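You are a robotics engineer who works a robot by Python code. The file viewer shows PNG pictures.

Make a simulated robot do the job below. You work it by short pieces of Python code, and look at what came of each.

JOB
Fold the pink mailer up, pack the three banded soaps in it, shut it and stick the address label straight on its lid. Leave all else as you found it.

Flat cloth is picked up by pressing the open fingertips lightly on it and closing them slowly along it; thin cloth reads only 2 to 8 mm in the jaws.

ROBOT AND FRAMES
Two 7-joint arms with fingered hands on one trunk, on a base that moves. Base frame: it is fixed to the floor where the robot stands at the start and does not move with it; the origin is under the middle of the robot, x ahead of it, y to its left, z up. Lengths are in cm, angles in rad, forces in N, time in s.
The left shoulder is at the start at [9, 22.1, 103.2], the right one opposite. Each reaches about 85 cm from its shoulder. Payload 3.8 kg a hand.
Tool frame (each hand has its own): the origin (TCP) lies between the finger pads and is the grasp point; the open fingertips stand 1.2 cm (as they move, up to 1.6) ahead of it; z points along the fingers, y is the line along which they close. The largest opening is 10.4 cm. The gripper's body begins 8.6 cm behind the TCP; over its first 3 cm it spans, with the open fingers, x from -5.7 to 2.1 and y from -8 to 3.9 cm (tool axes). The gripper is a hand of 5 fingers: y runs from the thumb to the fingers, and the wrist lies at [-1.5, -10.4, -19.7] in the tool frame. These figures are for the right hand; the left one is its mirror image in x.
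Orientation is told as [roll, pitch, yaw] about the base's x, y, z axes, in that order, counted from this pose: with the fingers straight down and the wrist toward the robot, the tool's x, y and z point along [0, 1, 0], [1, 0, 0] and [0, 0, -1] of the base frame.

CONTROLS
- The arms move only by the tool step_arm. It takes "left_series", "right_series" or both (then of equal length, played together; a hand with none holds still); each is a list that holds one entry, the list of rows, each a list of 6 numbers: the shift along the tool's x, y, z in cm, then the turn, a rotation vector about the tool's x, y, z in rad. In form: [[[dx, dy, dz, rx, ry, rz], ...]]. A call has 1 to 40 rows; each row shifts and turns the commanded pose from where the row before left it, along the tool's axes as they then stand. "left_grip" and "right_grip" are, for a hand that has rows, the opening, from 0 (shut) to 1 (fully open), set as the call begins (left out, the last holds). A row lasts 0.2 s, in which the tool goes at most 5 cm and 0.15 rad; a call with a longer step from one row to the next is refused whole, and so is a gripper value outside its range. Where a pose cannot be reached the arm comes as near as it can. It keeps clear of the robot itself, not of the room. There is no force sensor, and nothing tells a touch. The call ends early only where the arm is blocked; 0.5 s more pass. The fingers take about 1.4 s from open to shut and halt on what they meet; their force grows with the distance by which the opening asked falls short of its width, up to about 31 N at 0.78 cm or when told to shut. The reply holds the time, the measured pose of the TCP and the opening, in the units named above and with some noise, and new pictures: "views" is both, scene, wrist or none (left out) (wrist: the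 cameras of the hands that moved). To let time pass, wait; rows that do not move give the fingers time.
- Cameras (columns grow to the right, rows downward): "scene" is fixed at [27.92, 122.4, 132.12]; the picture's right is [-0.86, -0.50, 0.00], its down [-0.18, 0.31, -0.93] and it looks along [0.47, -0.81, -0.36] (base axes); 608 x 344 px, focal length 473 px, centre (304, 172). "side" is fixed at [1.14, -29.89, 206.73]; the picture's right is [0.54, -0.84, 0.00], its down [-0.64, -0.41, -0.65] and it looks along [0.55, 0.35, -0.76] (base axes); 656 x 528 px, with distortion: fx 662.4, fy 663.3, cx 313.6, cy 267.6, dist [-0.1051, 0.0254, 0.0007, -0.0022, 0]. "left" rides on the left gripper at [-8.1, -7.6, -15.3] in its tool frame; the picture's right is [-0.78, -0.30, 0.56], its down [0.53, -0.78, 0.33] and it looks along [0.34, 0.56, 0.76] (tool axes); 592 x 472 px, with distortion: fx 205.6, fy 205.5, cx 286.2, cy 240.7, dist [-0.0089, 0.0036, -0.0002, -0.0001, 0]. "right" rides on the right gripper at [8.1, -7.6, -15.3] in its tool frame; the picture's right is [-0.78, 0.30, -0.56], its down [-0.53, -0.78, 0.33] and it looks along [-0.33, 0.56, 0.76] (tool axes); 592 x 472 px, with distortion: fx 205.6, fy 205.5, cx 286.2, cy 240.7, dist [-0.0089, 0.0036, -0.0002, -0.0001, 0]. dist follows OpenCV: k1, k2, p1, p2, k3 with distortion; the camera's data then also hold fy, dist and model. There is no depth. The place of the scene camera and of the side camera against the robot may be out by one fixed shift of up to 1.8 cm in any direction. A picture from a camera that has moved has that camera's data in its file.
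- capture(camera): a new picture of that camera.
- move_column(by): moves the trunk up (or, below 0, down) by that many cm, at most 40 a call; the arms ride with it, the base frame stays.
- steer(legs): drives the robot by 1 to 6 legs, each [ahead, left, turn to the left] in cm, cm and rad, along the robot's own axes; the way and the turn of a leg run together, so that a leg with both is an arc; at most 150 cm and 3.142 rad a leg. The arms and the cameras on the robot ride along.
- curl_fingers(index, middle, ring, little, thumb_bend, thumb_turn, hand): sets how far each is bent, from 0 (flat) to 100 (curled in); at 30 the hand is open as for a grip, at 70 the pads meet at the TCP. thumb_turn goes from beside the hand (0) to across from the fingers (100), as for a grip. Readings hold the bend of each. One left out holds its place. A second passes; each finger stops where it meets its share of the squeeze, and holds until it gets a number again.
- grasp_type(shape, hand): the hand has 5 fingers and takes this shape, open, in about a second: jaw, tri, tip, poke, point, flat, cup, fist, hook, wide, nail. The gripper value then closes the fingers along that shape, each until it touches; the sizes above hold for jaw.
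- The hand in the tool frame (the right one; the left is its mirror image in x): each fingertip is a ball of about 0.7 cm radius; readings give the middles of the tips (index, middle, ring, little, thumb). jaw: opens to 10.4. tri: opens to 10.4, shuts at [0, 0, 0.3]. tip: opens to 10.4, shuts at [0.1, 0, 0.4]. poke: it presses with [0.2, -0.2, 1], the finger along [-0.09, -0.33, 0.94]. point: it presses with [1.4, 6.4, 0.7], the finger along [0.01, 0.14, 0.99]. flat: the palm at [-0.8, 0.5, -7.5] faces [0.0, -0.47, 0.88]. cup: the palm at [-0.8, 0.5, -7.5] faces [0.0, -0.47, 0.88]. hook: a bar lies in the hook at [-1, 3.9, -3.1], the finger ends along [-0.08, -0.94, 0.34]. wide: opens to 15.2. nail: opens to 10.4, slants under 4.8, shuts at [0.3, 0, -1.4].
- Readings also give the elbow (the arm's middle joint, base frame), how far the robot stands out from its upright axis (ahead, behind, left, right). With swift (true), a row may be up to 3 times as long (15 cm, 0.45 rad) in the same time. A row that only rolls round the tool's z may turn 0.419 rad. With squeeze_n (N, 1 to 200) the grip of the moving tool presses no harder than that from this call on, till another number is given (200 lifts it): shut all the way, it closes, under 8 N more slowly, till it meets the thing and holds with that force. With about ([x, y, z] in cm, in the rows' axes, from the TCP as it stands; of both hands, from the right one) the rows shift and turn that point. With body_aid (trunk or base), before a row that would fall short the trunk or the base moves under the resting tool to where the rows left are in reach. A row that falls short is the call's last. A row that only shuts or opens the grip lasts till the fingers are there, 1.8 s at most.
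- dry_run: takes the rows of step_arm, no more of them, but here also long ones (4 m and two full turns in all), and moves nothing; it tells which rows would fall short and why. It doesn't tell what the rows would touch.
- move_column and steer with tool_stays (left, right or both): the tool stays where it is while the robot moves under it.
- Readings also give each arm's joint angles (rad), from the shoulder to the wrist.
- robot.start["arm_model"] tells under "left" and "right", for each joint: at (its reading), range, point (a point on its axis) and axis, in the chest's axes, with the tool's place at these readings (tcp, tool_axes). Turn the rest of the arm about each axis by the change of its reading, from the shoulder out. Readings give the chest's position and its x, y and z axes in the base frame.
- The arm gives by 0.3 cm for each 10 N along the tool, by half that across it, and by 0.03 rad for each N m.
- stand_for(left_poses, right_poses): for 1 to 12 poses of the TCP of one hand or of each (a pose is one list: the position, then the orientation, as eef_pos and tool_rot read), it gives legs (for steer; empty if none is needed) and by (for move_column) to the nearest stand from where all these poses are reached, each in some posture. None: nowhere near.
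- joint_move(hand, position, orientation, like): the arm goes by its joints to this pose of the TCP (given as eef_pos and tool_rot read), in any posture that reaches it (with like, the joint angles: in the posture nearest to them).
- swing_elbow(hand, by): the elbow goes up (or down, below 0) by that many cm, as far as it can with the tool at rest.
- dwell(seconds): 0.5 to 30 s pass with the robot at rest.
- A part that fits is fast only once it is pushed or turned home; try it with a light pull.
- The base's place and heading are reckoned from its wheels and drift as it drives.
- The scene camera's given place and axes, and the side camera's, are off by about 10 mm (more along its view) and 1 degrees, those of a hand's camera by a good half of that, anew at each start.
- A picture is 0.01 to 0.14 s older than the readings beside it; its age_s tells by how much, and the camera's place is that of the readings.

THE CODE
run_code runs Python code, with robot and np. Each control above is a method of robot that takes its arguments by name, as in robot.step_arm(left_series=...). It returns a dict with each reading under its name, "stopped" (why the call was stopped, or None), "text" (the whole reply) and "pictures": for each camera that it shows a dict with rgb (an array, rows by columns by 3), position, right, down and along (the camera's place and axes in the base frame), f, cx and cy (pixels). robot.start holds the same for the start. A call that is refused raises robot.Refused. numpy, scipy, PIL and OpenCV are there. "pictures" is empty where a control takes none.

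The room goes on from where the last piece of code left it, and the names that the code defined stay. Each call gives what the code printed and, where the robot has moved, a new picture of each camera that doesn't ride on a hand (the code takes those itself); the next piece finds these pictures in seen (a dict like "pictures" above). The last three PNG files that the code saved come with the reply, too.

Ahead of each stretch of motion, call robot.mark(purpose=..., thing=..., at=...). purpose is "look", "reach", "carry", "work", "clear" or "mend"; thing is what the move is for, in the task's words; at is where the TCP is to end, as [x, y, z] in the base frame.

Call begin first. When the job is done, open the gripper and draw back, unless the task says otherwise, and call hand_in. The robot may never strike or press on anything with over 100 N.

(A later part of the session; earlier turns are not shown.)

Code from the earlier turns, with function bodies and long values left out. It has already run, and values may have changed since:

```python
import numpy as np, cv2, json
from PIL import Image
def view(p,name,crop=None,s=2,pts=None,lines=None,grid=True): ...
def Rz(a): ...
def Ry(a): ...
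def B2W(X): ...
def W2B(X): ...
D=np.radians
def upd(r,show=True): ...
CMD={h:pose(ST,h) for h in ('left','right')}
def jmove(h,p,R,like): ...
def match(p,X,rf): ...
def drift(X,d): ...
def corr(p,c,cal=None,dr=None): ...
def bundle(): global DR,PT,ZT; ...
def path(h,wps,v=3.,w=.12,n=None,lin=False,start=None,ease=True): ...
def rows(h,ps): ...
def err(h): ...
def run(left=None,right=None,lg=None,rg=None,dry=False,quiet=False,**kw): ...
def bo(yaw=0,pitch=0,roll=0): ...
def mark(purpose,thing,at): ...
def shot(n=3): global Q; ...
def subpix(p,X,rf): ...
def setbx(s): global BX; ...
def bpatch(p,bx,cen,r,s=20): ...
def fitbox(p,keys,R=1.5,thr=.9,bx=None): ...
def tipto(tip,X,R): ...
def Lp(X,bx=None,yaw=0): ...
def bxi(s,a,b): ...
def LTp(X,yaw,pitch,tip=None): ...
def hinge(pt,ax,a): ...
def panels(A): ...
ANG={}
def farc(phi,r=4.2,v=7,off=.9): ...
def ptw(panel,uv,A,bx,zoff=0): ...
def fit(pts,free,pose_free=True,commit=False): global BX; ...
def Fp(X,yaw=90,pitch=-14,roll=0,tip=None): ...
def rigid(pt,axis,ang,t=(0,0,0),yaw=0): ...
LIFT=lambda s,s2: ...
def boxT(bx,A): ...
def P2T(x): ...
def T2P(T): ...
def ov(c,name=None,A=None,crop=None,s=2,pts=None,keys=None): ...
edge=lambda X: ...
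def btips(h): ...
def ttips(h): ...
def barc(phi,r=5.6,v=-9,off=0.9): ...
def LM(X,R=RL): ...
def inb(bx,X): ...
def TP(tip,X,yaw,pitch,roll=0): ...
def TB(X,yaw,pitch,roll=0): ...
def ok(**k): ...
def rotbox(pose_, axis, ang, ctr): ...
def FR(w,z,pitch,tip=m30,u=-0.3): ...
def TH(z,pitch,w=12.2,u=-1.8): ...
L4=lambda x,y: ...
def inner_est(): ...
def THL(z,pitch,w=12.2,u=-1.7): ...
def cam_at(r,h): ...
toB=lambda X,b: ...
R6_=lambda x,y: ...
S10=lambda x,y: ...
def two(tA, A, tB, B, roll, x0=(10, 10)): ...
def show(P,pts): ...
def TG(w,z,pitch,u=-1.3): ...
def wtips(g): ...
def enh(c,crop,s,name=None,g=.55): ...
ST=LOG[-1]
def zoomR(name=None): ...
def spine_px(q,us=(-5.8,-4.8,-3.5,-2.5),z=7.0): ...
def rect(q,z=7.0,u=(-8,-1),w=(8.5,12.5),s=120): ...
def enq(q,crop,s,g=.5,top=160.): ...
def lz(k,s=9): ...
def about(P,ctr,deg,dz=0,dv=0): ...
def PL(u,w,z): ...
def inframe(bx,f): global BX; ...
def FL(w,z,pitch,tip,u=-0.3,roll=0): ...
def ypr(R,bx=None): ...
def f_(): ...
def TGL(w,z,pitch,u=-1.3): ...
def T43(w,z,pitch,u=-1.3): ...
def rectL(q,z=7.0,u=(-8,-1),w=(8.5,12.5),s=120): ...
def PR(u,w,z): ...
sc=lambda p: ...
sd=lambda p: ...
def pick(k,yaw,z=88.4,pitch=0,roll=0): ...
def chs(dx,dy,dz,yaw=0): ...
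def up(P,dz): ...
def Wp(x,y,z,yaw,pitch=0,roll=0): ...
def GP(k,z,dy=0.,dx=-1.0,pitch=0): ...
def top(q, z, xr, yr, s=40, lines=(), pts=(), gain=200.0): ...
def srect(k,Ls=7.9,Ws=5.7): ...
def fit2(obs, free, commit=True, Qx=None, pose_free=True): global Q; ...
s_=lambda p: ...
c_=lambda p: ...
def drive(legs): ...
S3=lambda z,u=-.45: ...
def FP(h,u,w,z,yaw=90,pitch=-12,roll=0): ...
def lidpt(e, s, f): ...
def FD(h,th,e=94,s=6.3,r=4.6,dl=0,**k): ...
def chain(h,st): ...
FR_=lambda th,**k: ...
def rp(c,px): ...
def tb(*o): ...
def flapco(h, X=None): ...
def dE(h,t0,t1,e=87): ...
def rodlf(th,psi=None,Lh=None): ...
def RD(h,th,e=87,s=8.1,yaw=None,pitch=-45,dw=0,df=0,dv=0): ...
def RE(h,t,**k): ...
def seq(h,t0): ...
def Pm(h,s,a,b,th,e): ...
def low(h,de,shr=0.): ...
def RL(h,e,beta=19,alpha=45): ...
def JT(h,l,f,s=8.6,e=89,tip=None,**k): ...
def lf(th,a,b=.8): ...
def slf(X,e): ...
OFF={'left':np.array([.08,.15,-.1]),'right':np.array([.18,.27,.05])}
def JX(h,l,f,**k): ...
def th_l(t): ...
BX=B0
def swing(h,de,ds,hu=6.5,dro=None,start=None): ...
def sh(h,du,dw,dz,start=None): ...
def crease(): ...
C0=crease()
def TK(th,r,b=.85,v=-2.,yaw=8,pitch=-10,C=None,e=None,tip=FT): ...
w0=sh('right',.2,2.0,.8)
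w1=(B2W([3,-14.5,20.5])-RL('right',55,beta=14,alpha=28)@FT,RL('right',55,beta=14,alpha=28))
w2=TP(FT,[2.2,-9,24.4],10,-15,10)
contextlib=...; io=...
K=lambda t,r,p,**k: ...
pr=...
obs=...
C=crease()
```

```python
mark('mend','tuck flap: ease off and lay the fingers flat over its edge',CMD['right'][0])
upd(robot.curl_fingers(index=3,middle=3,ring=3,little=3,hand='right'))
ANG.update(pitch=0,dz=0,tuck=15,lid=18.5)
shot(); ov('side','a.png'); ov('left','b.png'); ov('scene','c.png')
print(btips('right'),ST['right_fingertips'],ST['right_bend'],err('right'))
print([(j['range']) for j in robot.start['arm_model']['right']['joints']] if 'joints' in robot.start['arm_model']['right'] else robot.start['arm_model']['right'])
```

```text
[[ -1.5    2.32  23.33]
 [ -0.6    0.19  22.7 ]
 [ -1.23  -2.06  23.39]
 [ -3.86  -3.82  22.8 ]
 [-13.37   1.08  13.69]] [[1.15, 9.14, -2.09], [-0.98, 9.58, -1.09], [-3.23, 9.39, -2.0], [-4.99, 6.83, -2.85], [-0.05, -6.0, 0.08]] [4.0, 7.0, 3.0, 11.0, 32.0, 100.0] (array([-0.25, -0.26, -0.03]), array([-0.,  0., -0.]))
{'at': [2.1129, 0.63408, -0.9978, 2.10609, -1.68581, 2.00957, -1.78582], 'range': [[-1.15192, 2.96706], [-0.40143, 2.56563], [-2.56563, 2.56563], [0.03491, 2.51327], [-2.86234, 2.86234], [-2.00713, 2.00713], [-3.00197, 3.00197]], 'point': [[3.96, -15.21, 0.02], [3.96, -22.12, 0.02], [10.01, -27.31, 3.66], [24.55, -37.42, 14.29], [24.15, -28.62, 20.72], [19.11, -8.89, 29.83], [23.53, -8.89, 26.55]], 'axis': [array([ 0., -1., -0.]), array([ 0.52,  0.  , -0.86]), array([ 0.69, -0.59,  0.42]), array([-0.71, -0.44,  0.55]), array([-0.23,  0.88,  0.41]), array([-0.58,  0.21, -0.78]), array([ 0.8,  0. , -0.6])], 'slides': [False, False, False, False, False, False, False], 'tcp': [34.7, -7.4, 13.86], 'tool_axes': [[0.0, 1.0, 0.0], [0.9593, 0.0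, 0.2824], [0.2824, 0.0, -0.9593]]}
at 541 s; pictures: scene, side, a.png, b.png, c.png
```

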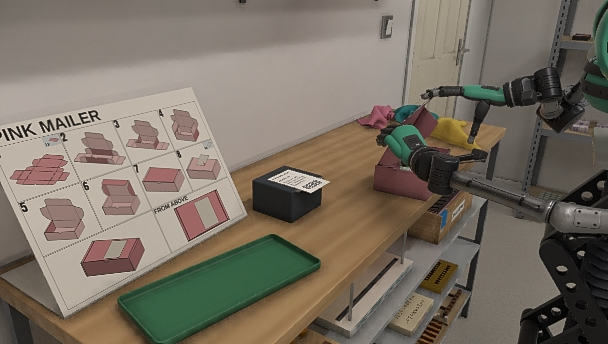

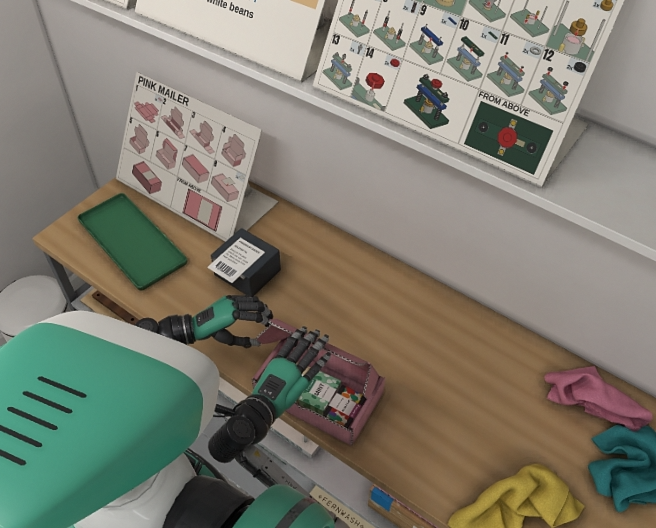

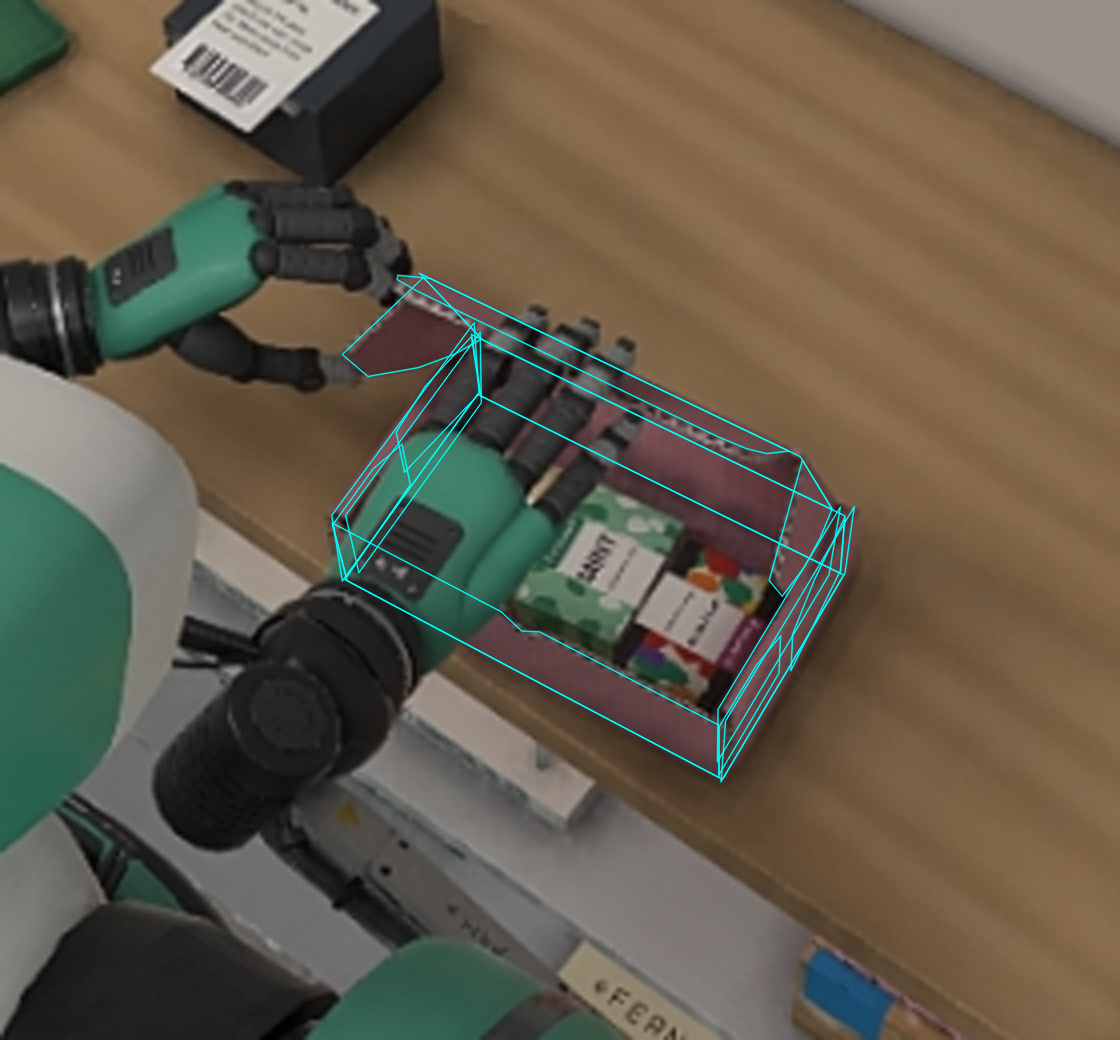

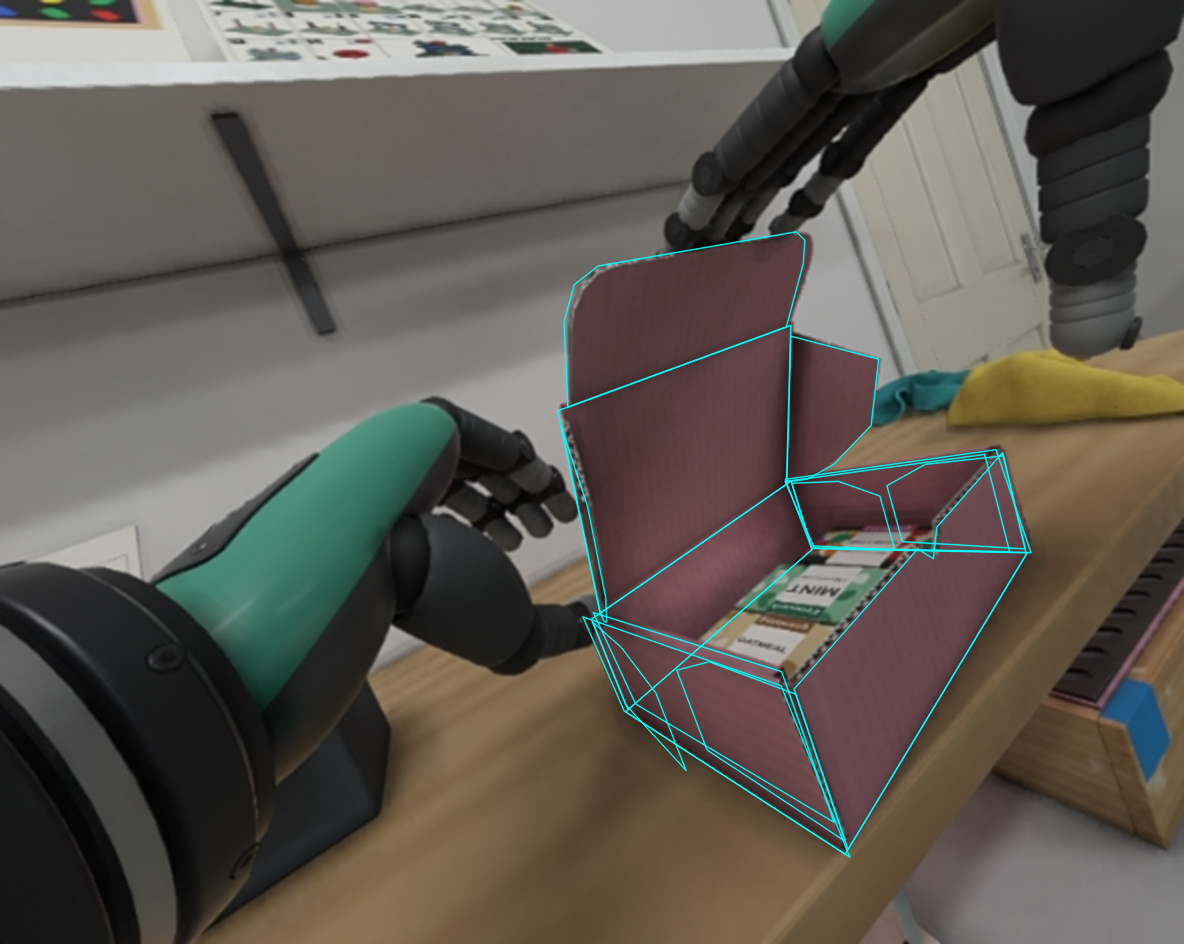

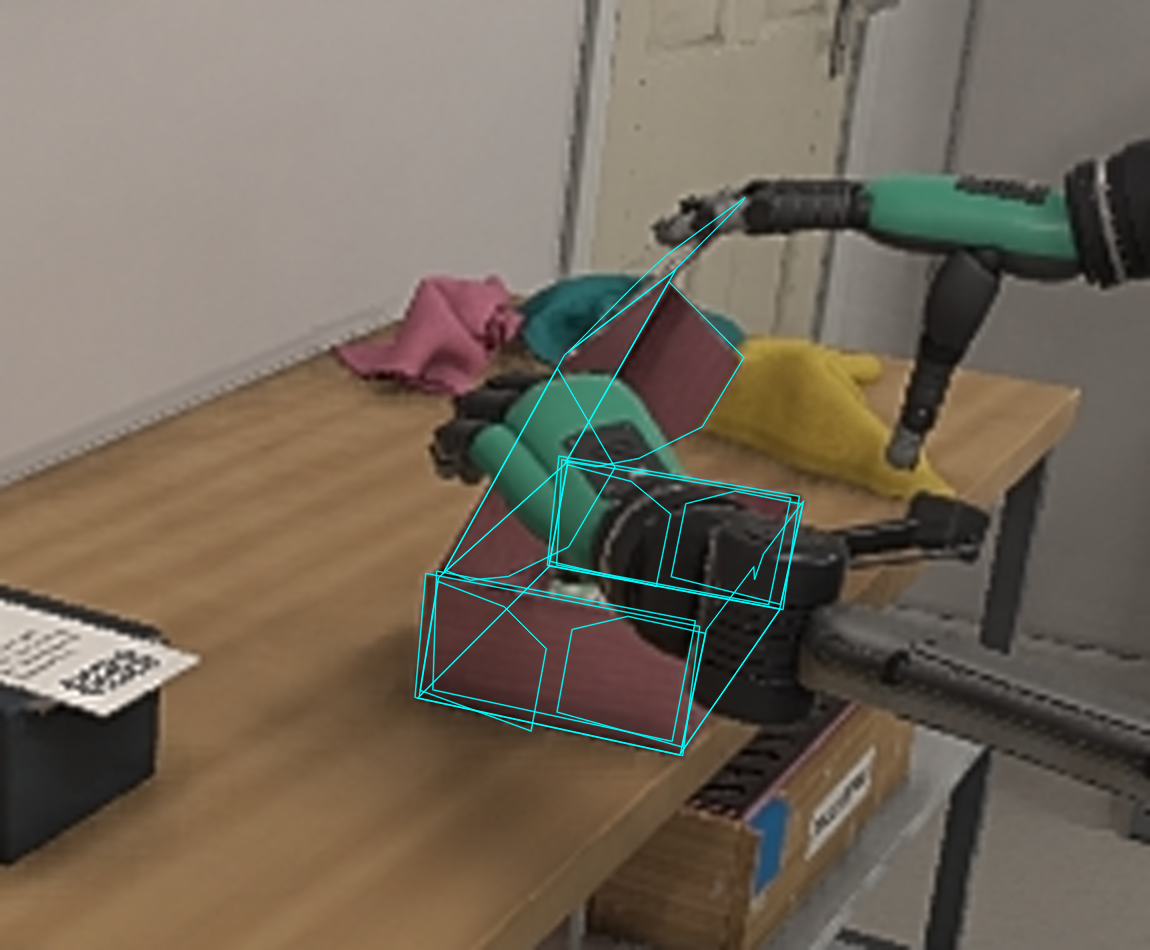

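```python
r=robot.capture(camera='left'); print([k for k in r if k!='pictures'][:12]); 
if 'right_fingertips' in r: print(r['right_fingertips'],r['right_bend'],r['time'])
obs=[('side','f',(-13.1,11),(333,521)),('side','f',(-13.1,-11),(722,720)),('side','floor',(-6.75,-11.3),(722,778)),
('left','lid',(25.95,10.3),(559,405)),('left','lid',(25.95,-10.3),(793,322)),('left','dR',(23.4,-15.8),(877,356)),('left','floor',(-6.75,11.1),(846,851)),('left','f',(-13.1,-11),(997,451)),('left','f',(-13.1,11),(793,684)),('left','b',(13.1,-10.3),(784,482)),('left','floor',(-6.75,-11.1),(1027,551)),
('left','tuck',(31.95,7.8),(606,266)),('left','tuck',(31.4,-9.1),(811,240)),('side','tuck',(31.95,7.8),(408,290)),('side','tuck',(31.95,-7.8),(735,455))]
fit(obs,['lid','dR','tuck'],commit=True)
C0=crease(); E0=180-ANG['b']-ANG['lid']; ED=W2B(ptw('tuck',(31.95,0),ANG,BX)); print(C0,E0,ED)
shot(); ov('right','a.png')
a=view(Q['scene'],None,(400,70,470,120),14,pts=[B2W(ED),B2W(C0)]+[B2W(x) for x in btips('right')[:4]]); Image.fromarray((np.clip(a/190.,0,1)**.7*255).astype(np.uint8)).save('b.png')
```

```text
['stopped', 'text', 'taken']
[58.25  7.44 85.96] 2.12 {'lid': np.float64(19.9), 'dR': np.float64(53.3), 'tuck': np.float64(16.1)} res mm [0.6 1.1 1.6 3.2 3.2 3.2 0.9 1.1 0.9 1.8 1.3 0.5 0.6 4.6 9.3]
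[ 0.93  0.   18.38] 66.07807375013192 [-2.93 -0.   22.97]
at 541 s; pictures: a.png, b.png
```

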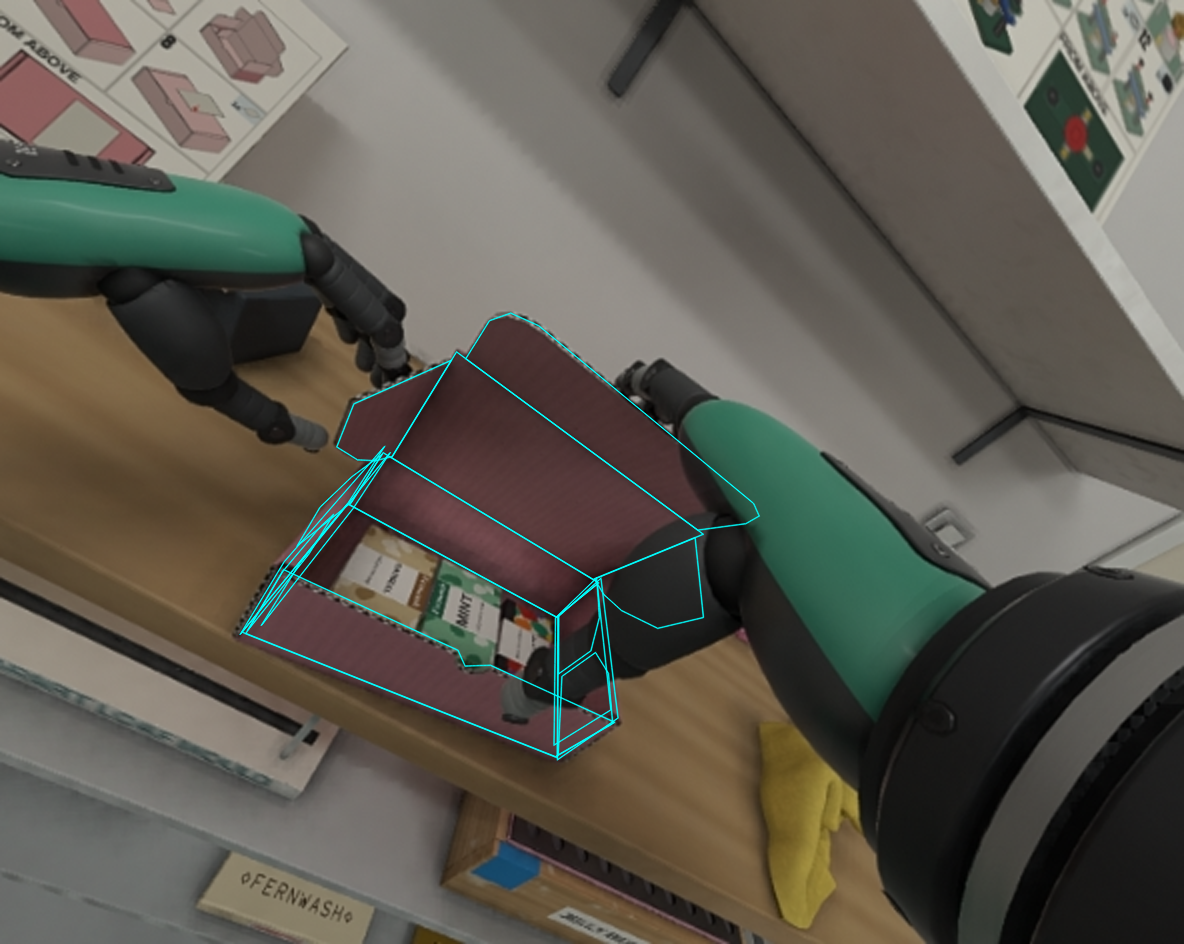

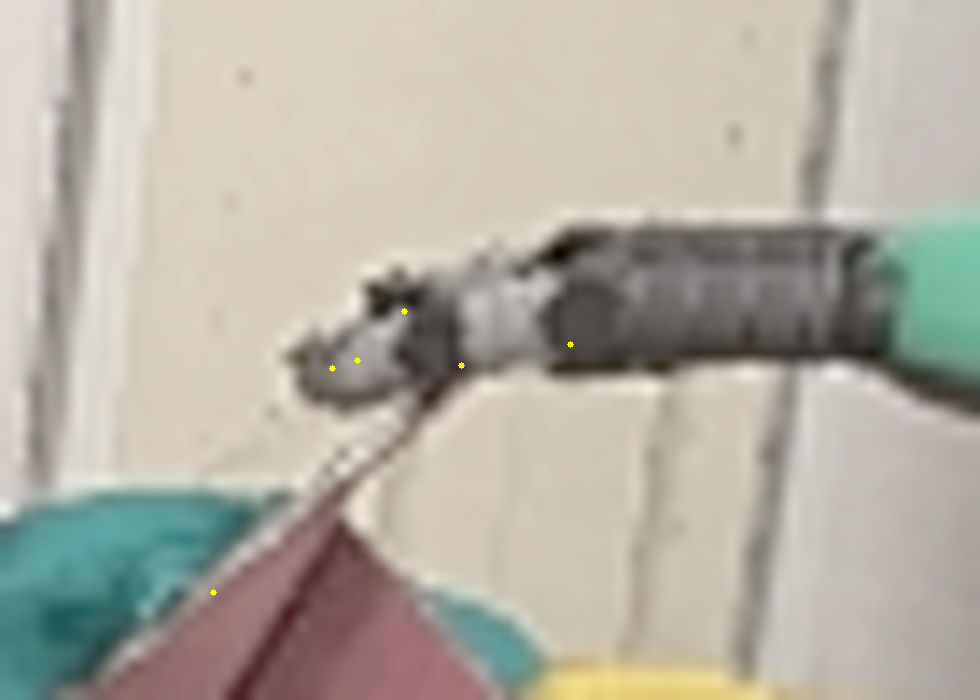

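```python
FM=np.array([-.98,9.6,-1.15])
def edge(th): a=D(E0-th); return np.array([C0[0]-6*np.cos(a),C0[2]+6*np.sin(a)])
def KB(u,z,pitch):
    p,R=TP(FM,[u,.2,z],0,pitch); return (p+OFF['right'],R)
def KF(th,r,pitch,b=.8,dz=0):
    a=D(E0-th); return KB(C0[0]-r*np.cos(a)+b*np.sin(a),C0[2]+r*np.sin(a)+b*np.cos(a)+dz,pitch)
pr=[KB(*(edge(16)+[1.9,.35]),-35),KB(*(edge(16)+[1.55,.45]),-39)]+[KB(*(edge(t)+[1.6,.4-.004*(t-16)]),-40) for t in (22,31,41,50)]+[KF(60,4.5,-40,dz=-.25),KF(70,4.45,-40,dz=-.35)]
fut=[KF(t,r,-40,dz=-.7) for t,r in ((82,4.35),(94,4.25),(108,4.15))]
print([W2B(p+R@FM) for p,R in pr+fut])
if ok(right=pr+fut):
    mark('work','crease the tuck flap',pr[-1][0])
    run(right=pr)
    ANG.update(tuck=68,dR=80)
    shot(); ov('scene','a.png'); ov('left','b.png')
    print(btips('right'),ST['right_fingertips'],ST['right_joint angles'])
```

```text
[array([-0.83,  0.46, 23.38]), array([-1.18,  0.46, 23.48]), array([-1.59,  0.46, 22.98]), array([-2.19,  0.46, 22.22]), array([-2.71,  0.46, 21.27]), array([-3.04,  0.46, 20.36]), array([-3.27,  0.46, 19.45]), array([-3.37,  0.46, 18.57]), array([-3.28,  0.46, 17.31]), array([-3.01,  0.46, 16.45]), array([-2.5 ,  0.46, 15.55])]
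every row is in reach
right fingertips at the last pose, as now bent (base frame): [[54.7, 9.6, 102.0], [55.7, 7.5, 101.5], [55.0, 5.3, 102.0], [52.7, 3.4, 101.0], [44.5, 8.2, 90.5]]
right t 543.4 box [-10.15   1.19  11.68] err [-0.15 -0.26  0.16] [ 0.38 -0.78  0.07] gap 13.78 bend [5.0, 3.0, 4.0, 2.0, 32.0, 100.0]
["right joints allow a turn about the tool's z of: [1.222, -5.76]"]
[[ -4.38   2.34  19.19]
 [ -3.5    0.12  19.57]
 [ -4.27  -1.88  19.27]
 [ -6.79  -4.09  19.26]
 [-14.53   1.26   7.76]] [[1.19, 9.27, -1.91], [-1.03, 10.19, -1.64], [-3.03, 9.42, -1.92], [-5.24, 7.51, -3.57], [0.05, -5.88, 0.11]] [0.384, 0.539, -1.433, 2.26, -0.922, -1.529, 1.381]
at 544 s; pictures: scene, side, a.png, b.png
```

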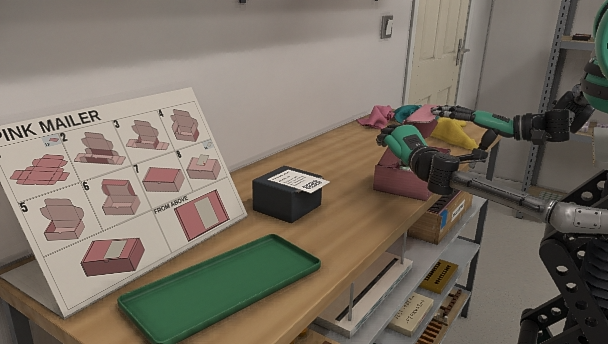

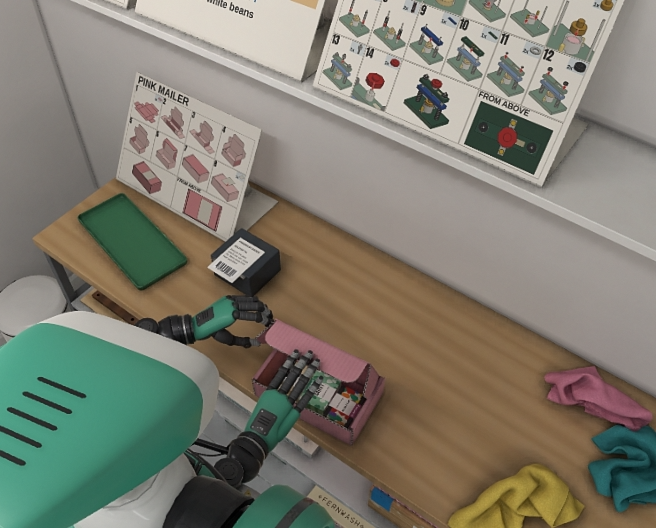

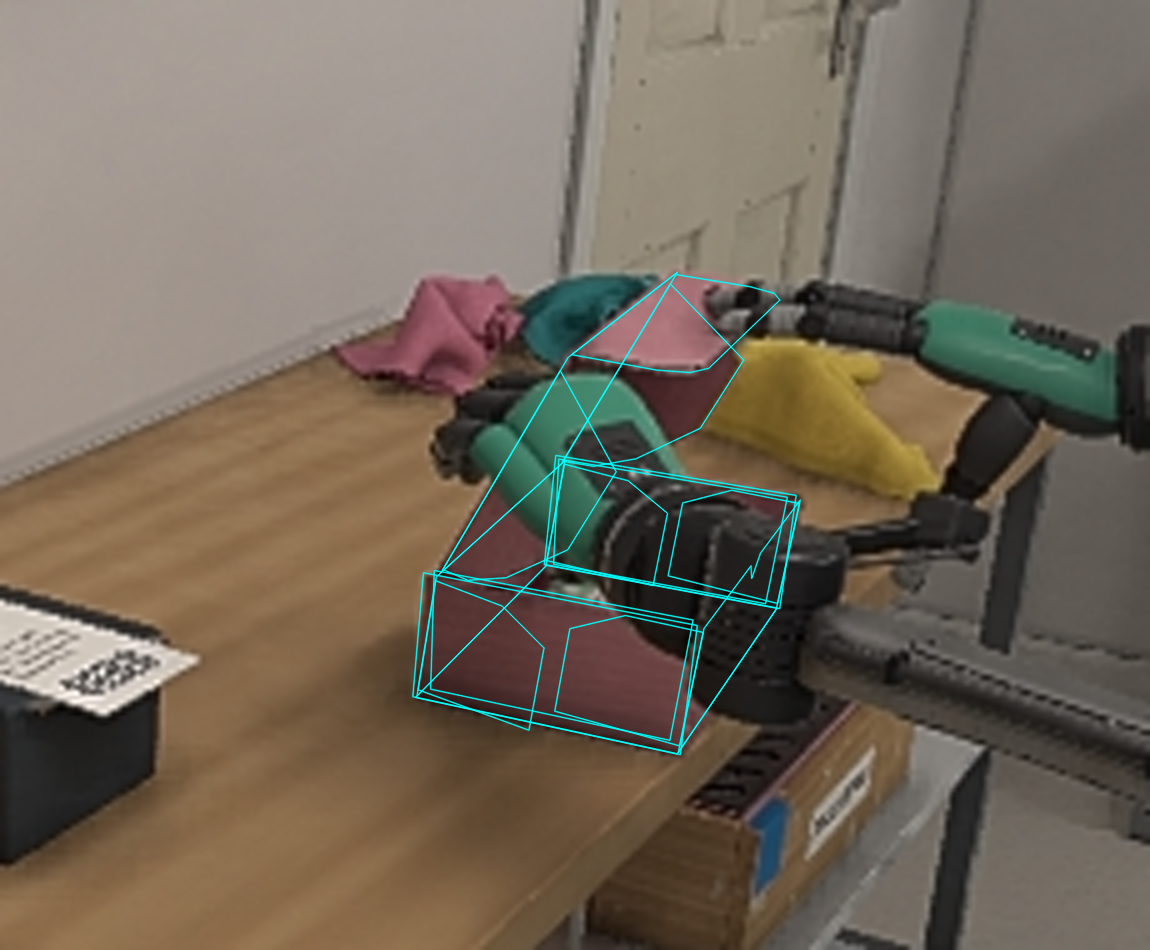

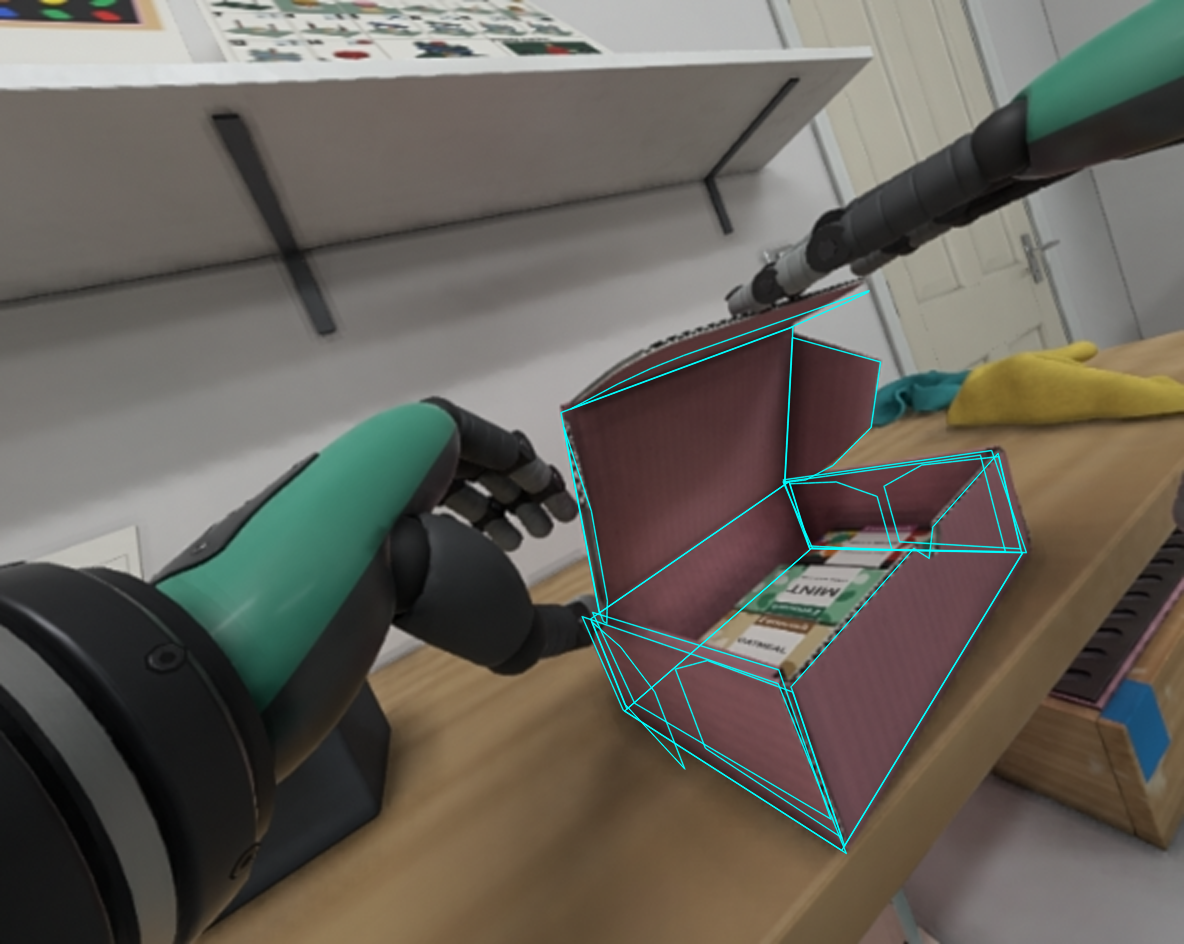

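```python
pr=[KF(t,r,p,dz=dz) for t,r,p,dz in ((67,4.4,-40.5,-1.0),(76,4.35,-42,-1.05),(86,4.25,-44,-1.15),(96,4.15,-46,-1.2),(102,4.1,-47,-1.25))]
print([W2B(p+R@FM) for p,R in pr])
if ok(right=pr):
    mark('work','crease the tuck flap',pr[-1][0])
    run(right=pr)
    ANG.update(tuck=102)
    shot(); ov('scene','a.png'); ov('left','b.png'); ov('right','c.png')
    print(btips('right'),ST['right_fingertips'],ST['right_joint angles'])
```

```text
[array([-3.29,  0.46, 18.16]), array([-3.3 ,  0.46, 17.42]), array([-3.14,  0.46, 16.58]), array([-2.87,  0.46, 15.85]), array([-2.67,  0.46, 15.42])]
every row is in reach
right fingertips at the last pose, as now bent (base frame): [[54.5, 9.6, 102.2], [55.6, 7.4, 102.3], [54.7, 5.3, 102.2], [52.5, 3.2, 101.4], [45.8, 8.2, 89.2]]
right t 545.2 box [-8.66  1.28  7.77] err [-0.28 -0.17  0.15] [ 0.15 -0.84  0.07] gap 14.62 bend [0.0, 1.0, 2.0, 2.0, 32.0, 100.0]
["right joints allow a turn about the tool's z of: [1.571, -5.76]"]
[[ -4.01   2.33  16.93]
 [ -2.98   0.12  16.79]
 [ -3.86  -1.95  16.33]
 [ -6.26  -3.97  15.72]
 [-12.53   1.34   3.34]] [[1.06, 9.91, -2.7], [-1.15, 10.5, -1.85], [-3.22, 9.57, -2.19], [-5.24, 7.51, -3.57], [0.05, -5.88, 0.11]] [0.387, 0.532, -1.494, 2.065, -1.091, -1.461, 1.574]
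at 546 s; pictures: scene, side, a.png, b.png, c.png
```

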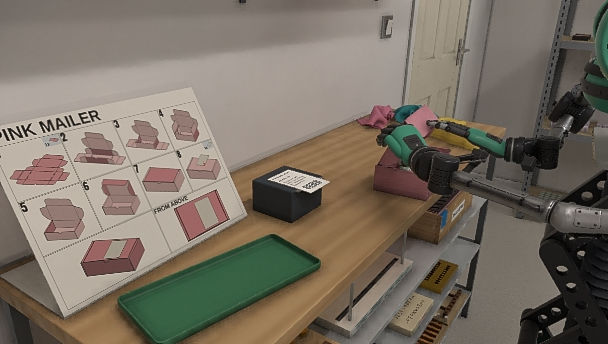

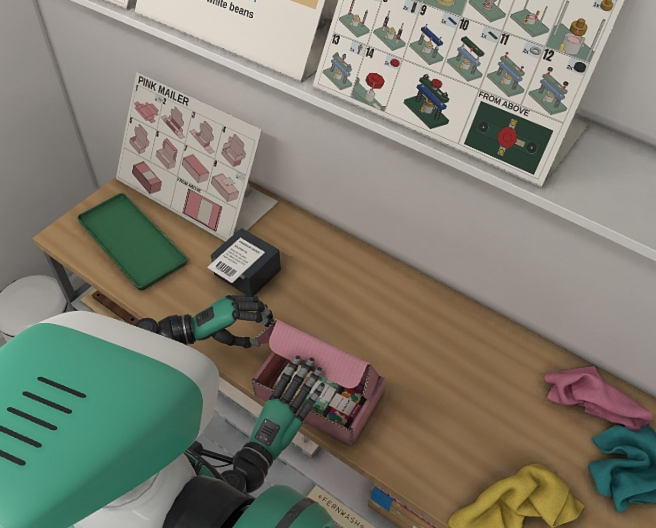

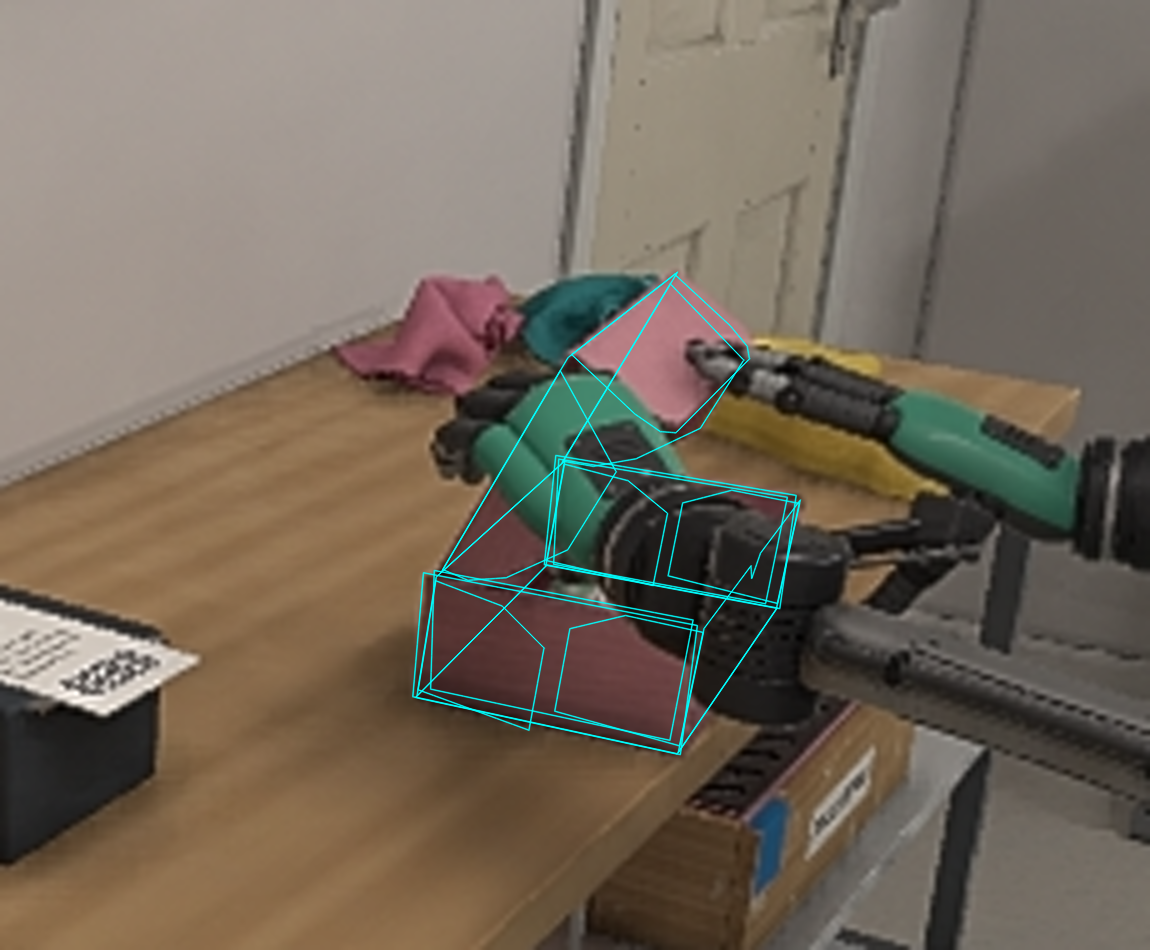

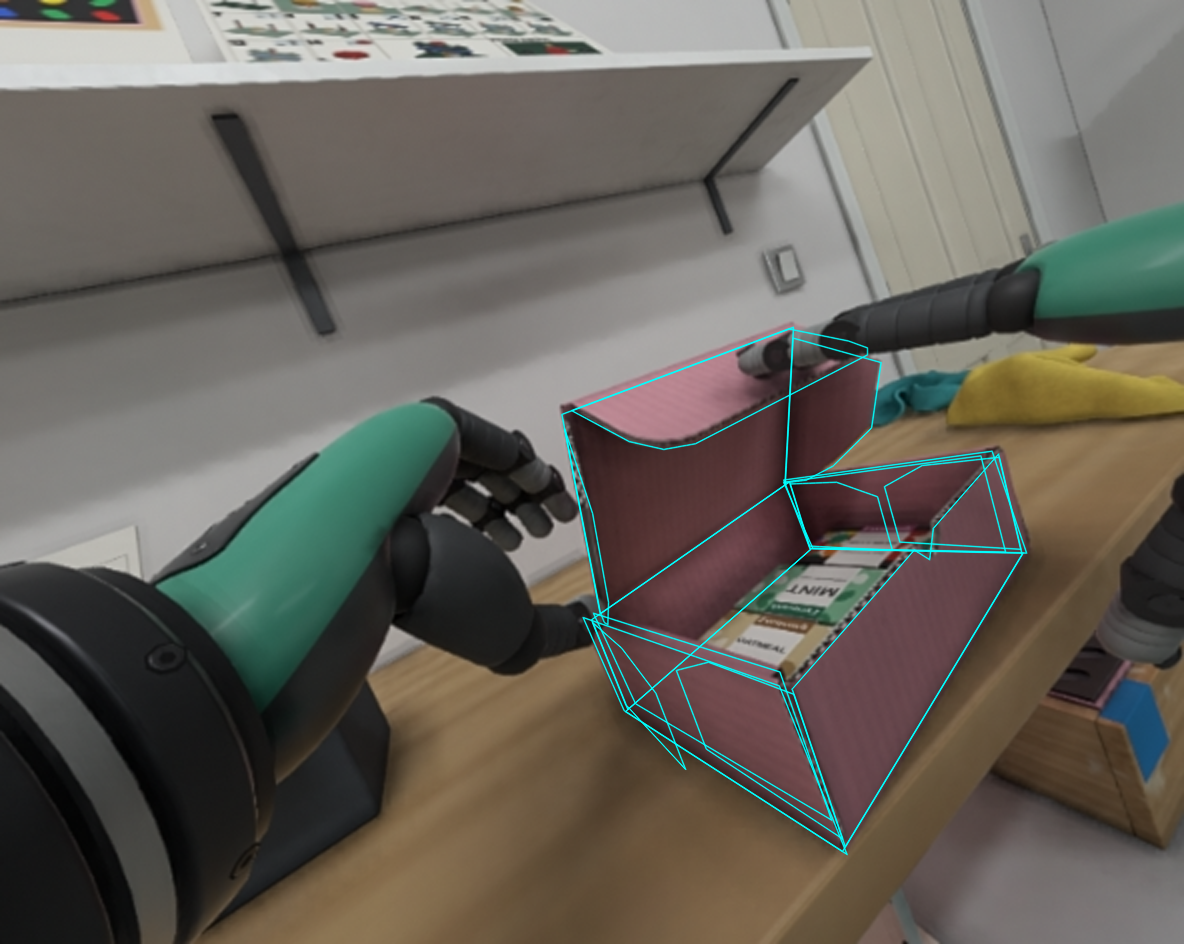

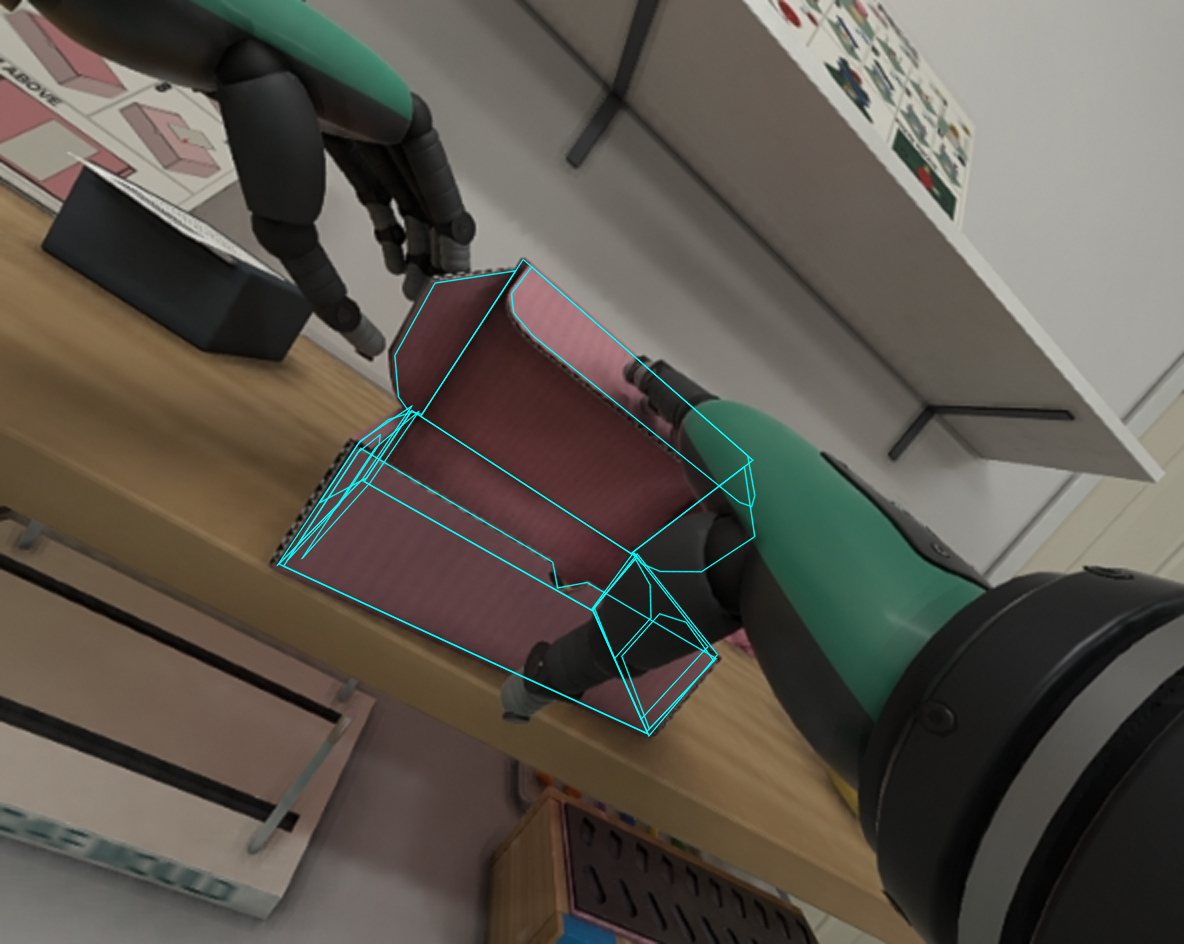

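```python
pr=[sh('right',.35,0,-.25),sh('right',1.1,0,-.35),sh('right',2.0,0,-.35),sh('right',2.8,0,-.35),sh('right',3.0,0,-.35),sh('right',3.0,0,-.35)]
pe=pr[-1]
def rel(du,dz,pitch):
    X=W2B(pe[0]+pe[1]@FM)+[du,0,dz]; return TP(FM,X,0,pitch)
pr+=[rel(-.5,1.3,-45),rel(-1.0,3.2,-41),rel(-1.2,5.2,-37),rel(-1.3,6.8,-34)]
pl=path('left',[sh('left',1.0,1.8,.3),sh('left',3,3.4,1.0)],n=5)
BXs=dict(BX); BX={'c':BXs['c']+Rz(BXs['th'])@[2.6,0,0],'th':BXs['th']}
bs=TB([8.3,1.7,4.9],-90,0,0); Rb=Rz(BX['th'])@Ry(D(10))@Rz(-BX['th'])@bs[1]
print(Rb[:,2]); BX=BXs
with contextlib.redirect_stdout(io.StringIO()): t=run(left=pl+path('left',[(bs[0]+[0,10,6],Rb),(bs[0],Rb)],start=pl[-1]),dry=True)
print(t[:300])
if ok(left=pl,right=pr):
    mark('work','slide the pink mailer back from the bench edge and ease off the tuck',pr[-1][0])
    run(left=pl,right=pr)
    BX={'c':BXs['c']+Rz(BXs['th'])@[2.6,0,0],'th':BXs['th']}; ANG.update(tuck=52)
    shot(); ov('side','a.png'); ov('left','b.png'); ov('right','c.png')
```

```text
[-0.17 -0.01 -0.98]
every row is in reach
left fingertips at the last pose, as now bent (base frame): [[68.4, 6.9, 90.6], [70.1, 7.0, 90.3], [71.9, 7.0, 90.4], [73.5, 6.8, 91.3], [68.9, 12.0, 90.6]]
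every row is in reach
left fingertips at the last pose, as now bent (base frame): [[62.3, 22.9, 100.8], [63.5, 24.0, 100.5], [64.5, 25.5, 100.4], [65.0, 27.2, 101.0], [60.0, 24.9, 96.7]]
right fingertips at the last pose, as now bent (base frame): [[56.4, 9.7, 108.7], [57.4, 7.5, 108.2], [56.6, 5.4, 108.3], [54.3, 3.3, 108.6], [45.0, 8.2, 98.1]]
left t 548.1 box [ 3.48 16.75 12.95] err [-0.19 -0.12 -0.01] [0.22 0.21 0.05] gap 3.6 bend [56.0, 56.0, 57.0, 56.0, 56.0, 100.0]
right t 548.1 box [-8.32  1.12 15.6 ] err [-0.02 -0.32  0.05] [ 0.15 -0.2   0.1 ] gap 14.01 bend [3.0, 3.0, 3.0, 2.0, 32.0, 100.0]
["left joints allow a turn about the tool's z of: [2.618, -1.047]", "right joints allow a turn about the tool's z of: [1.222, -5.585]"]
at 548 s; pictures: scene, side, a.png, b.png, c.png
```

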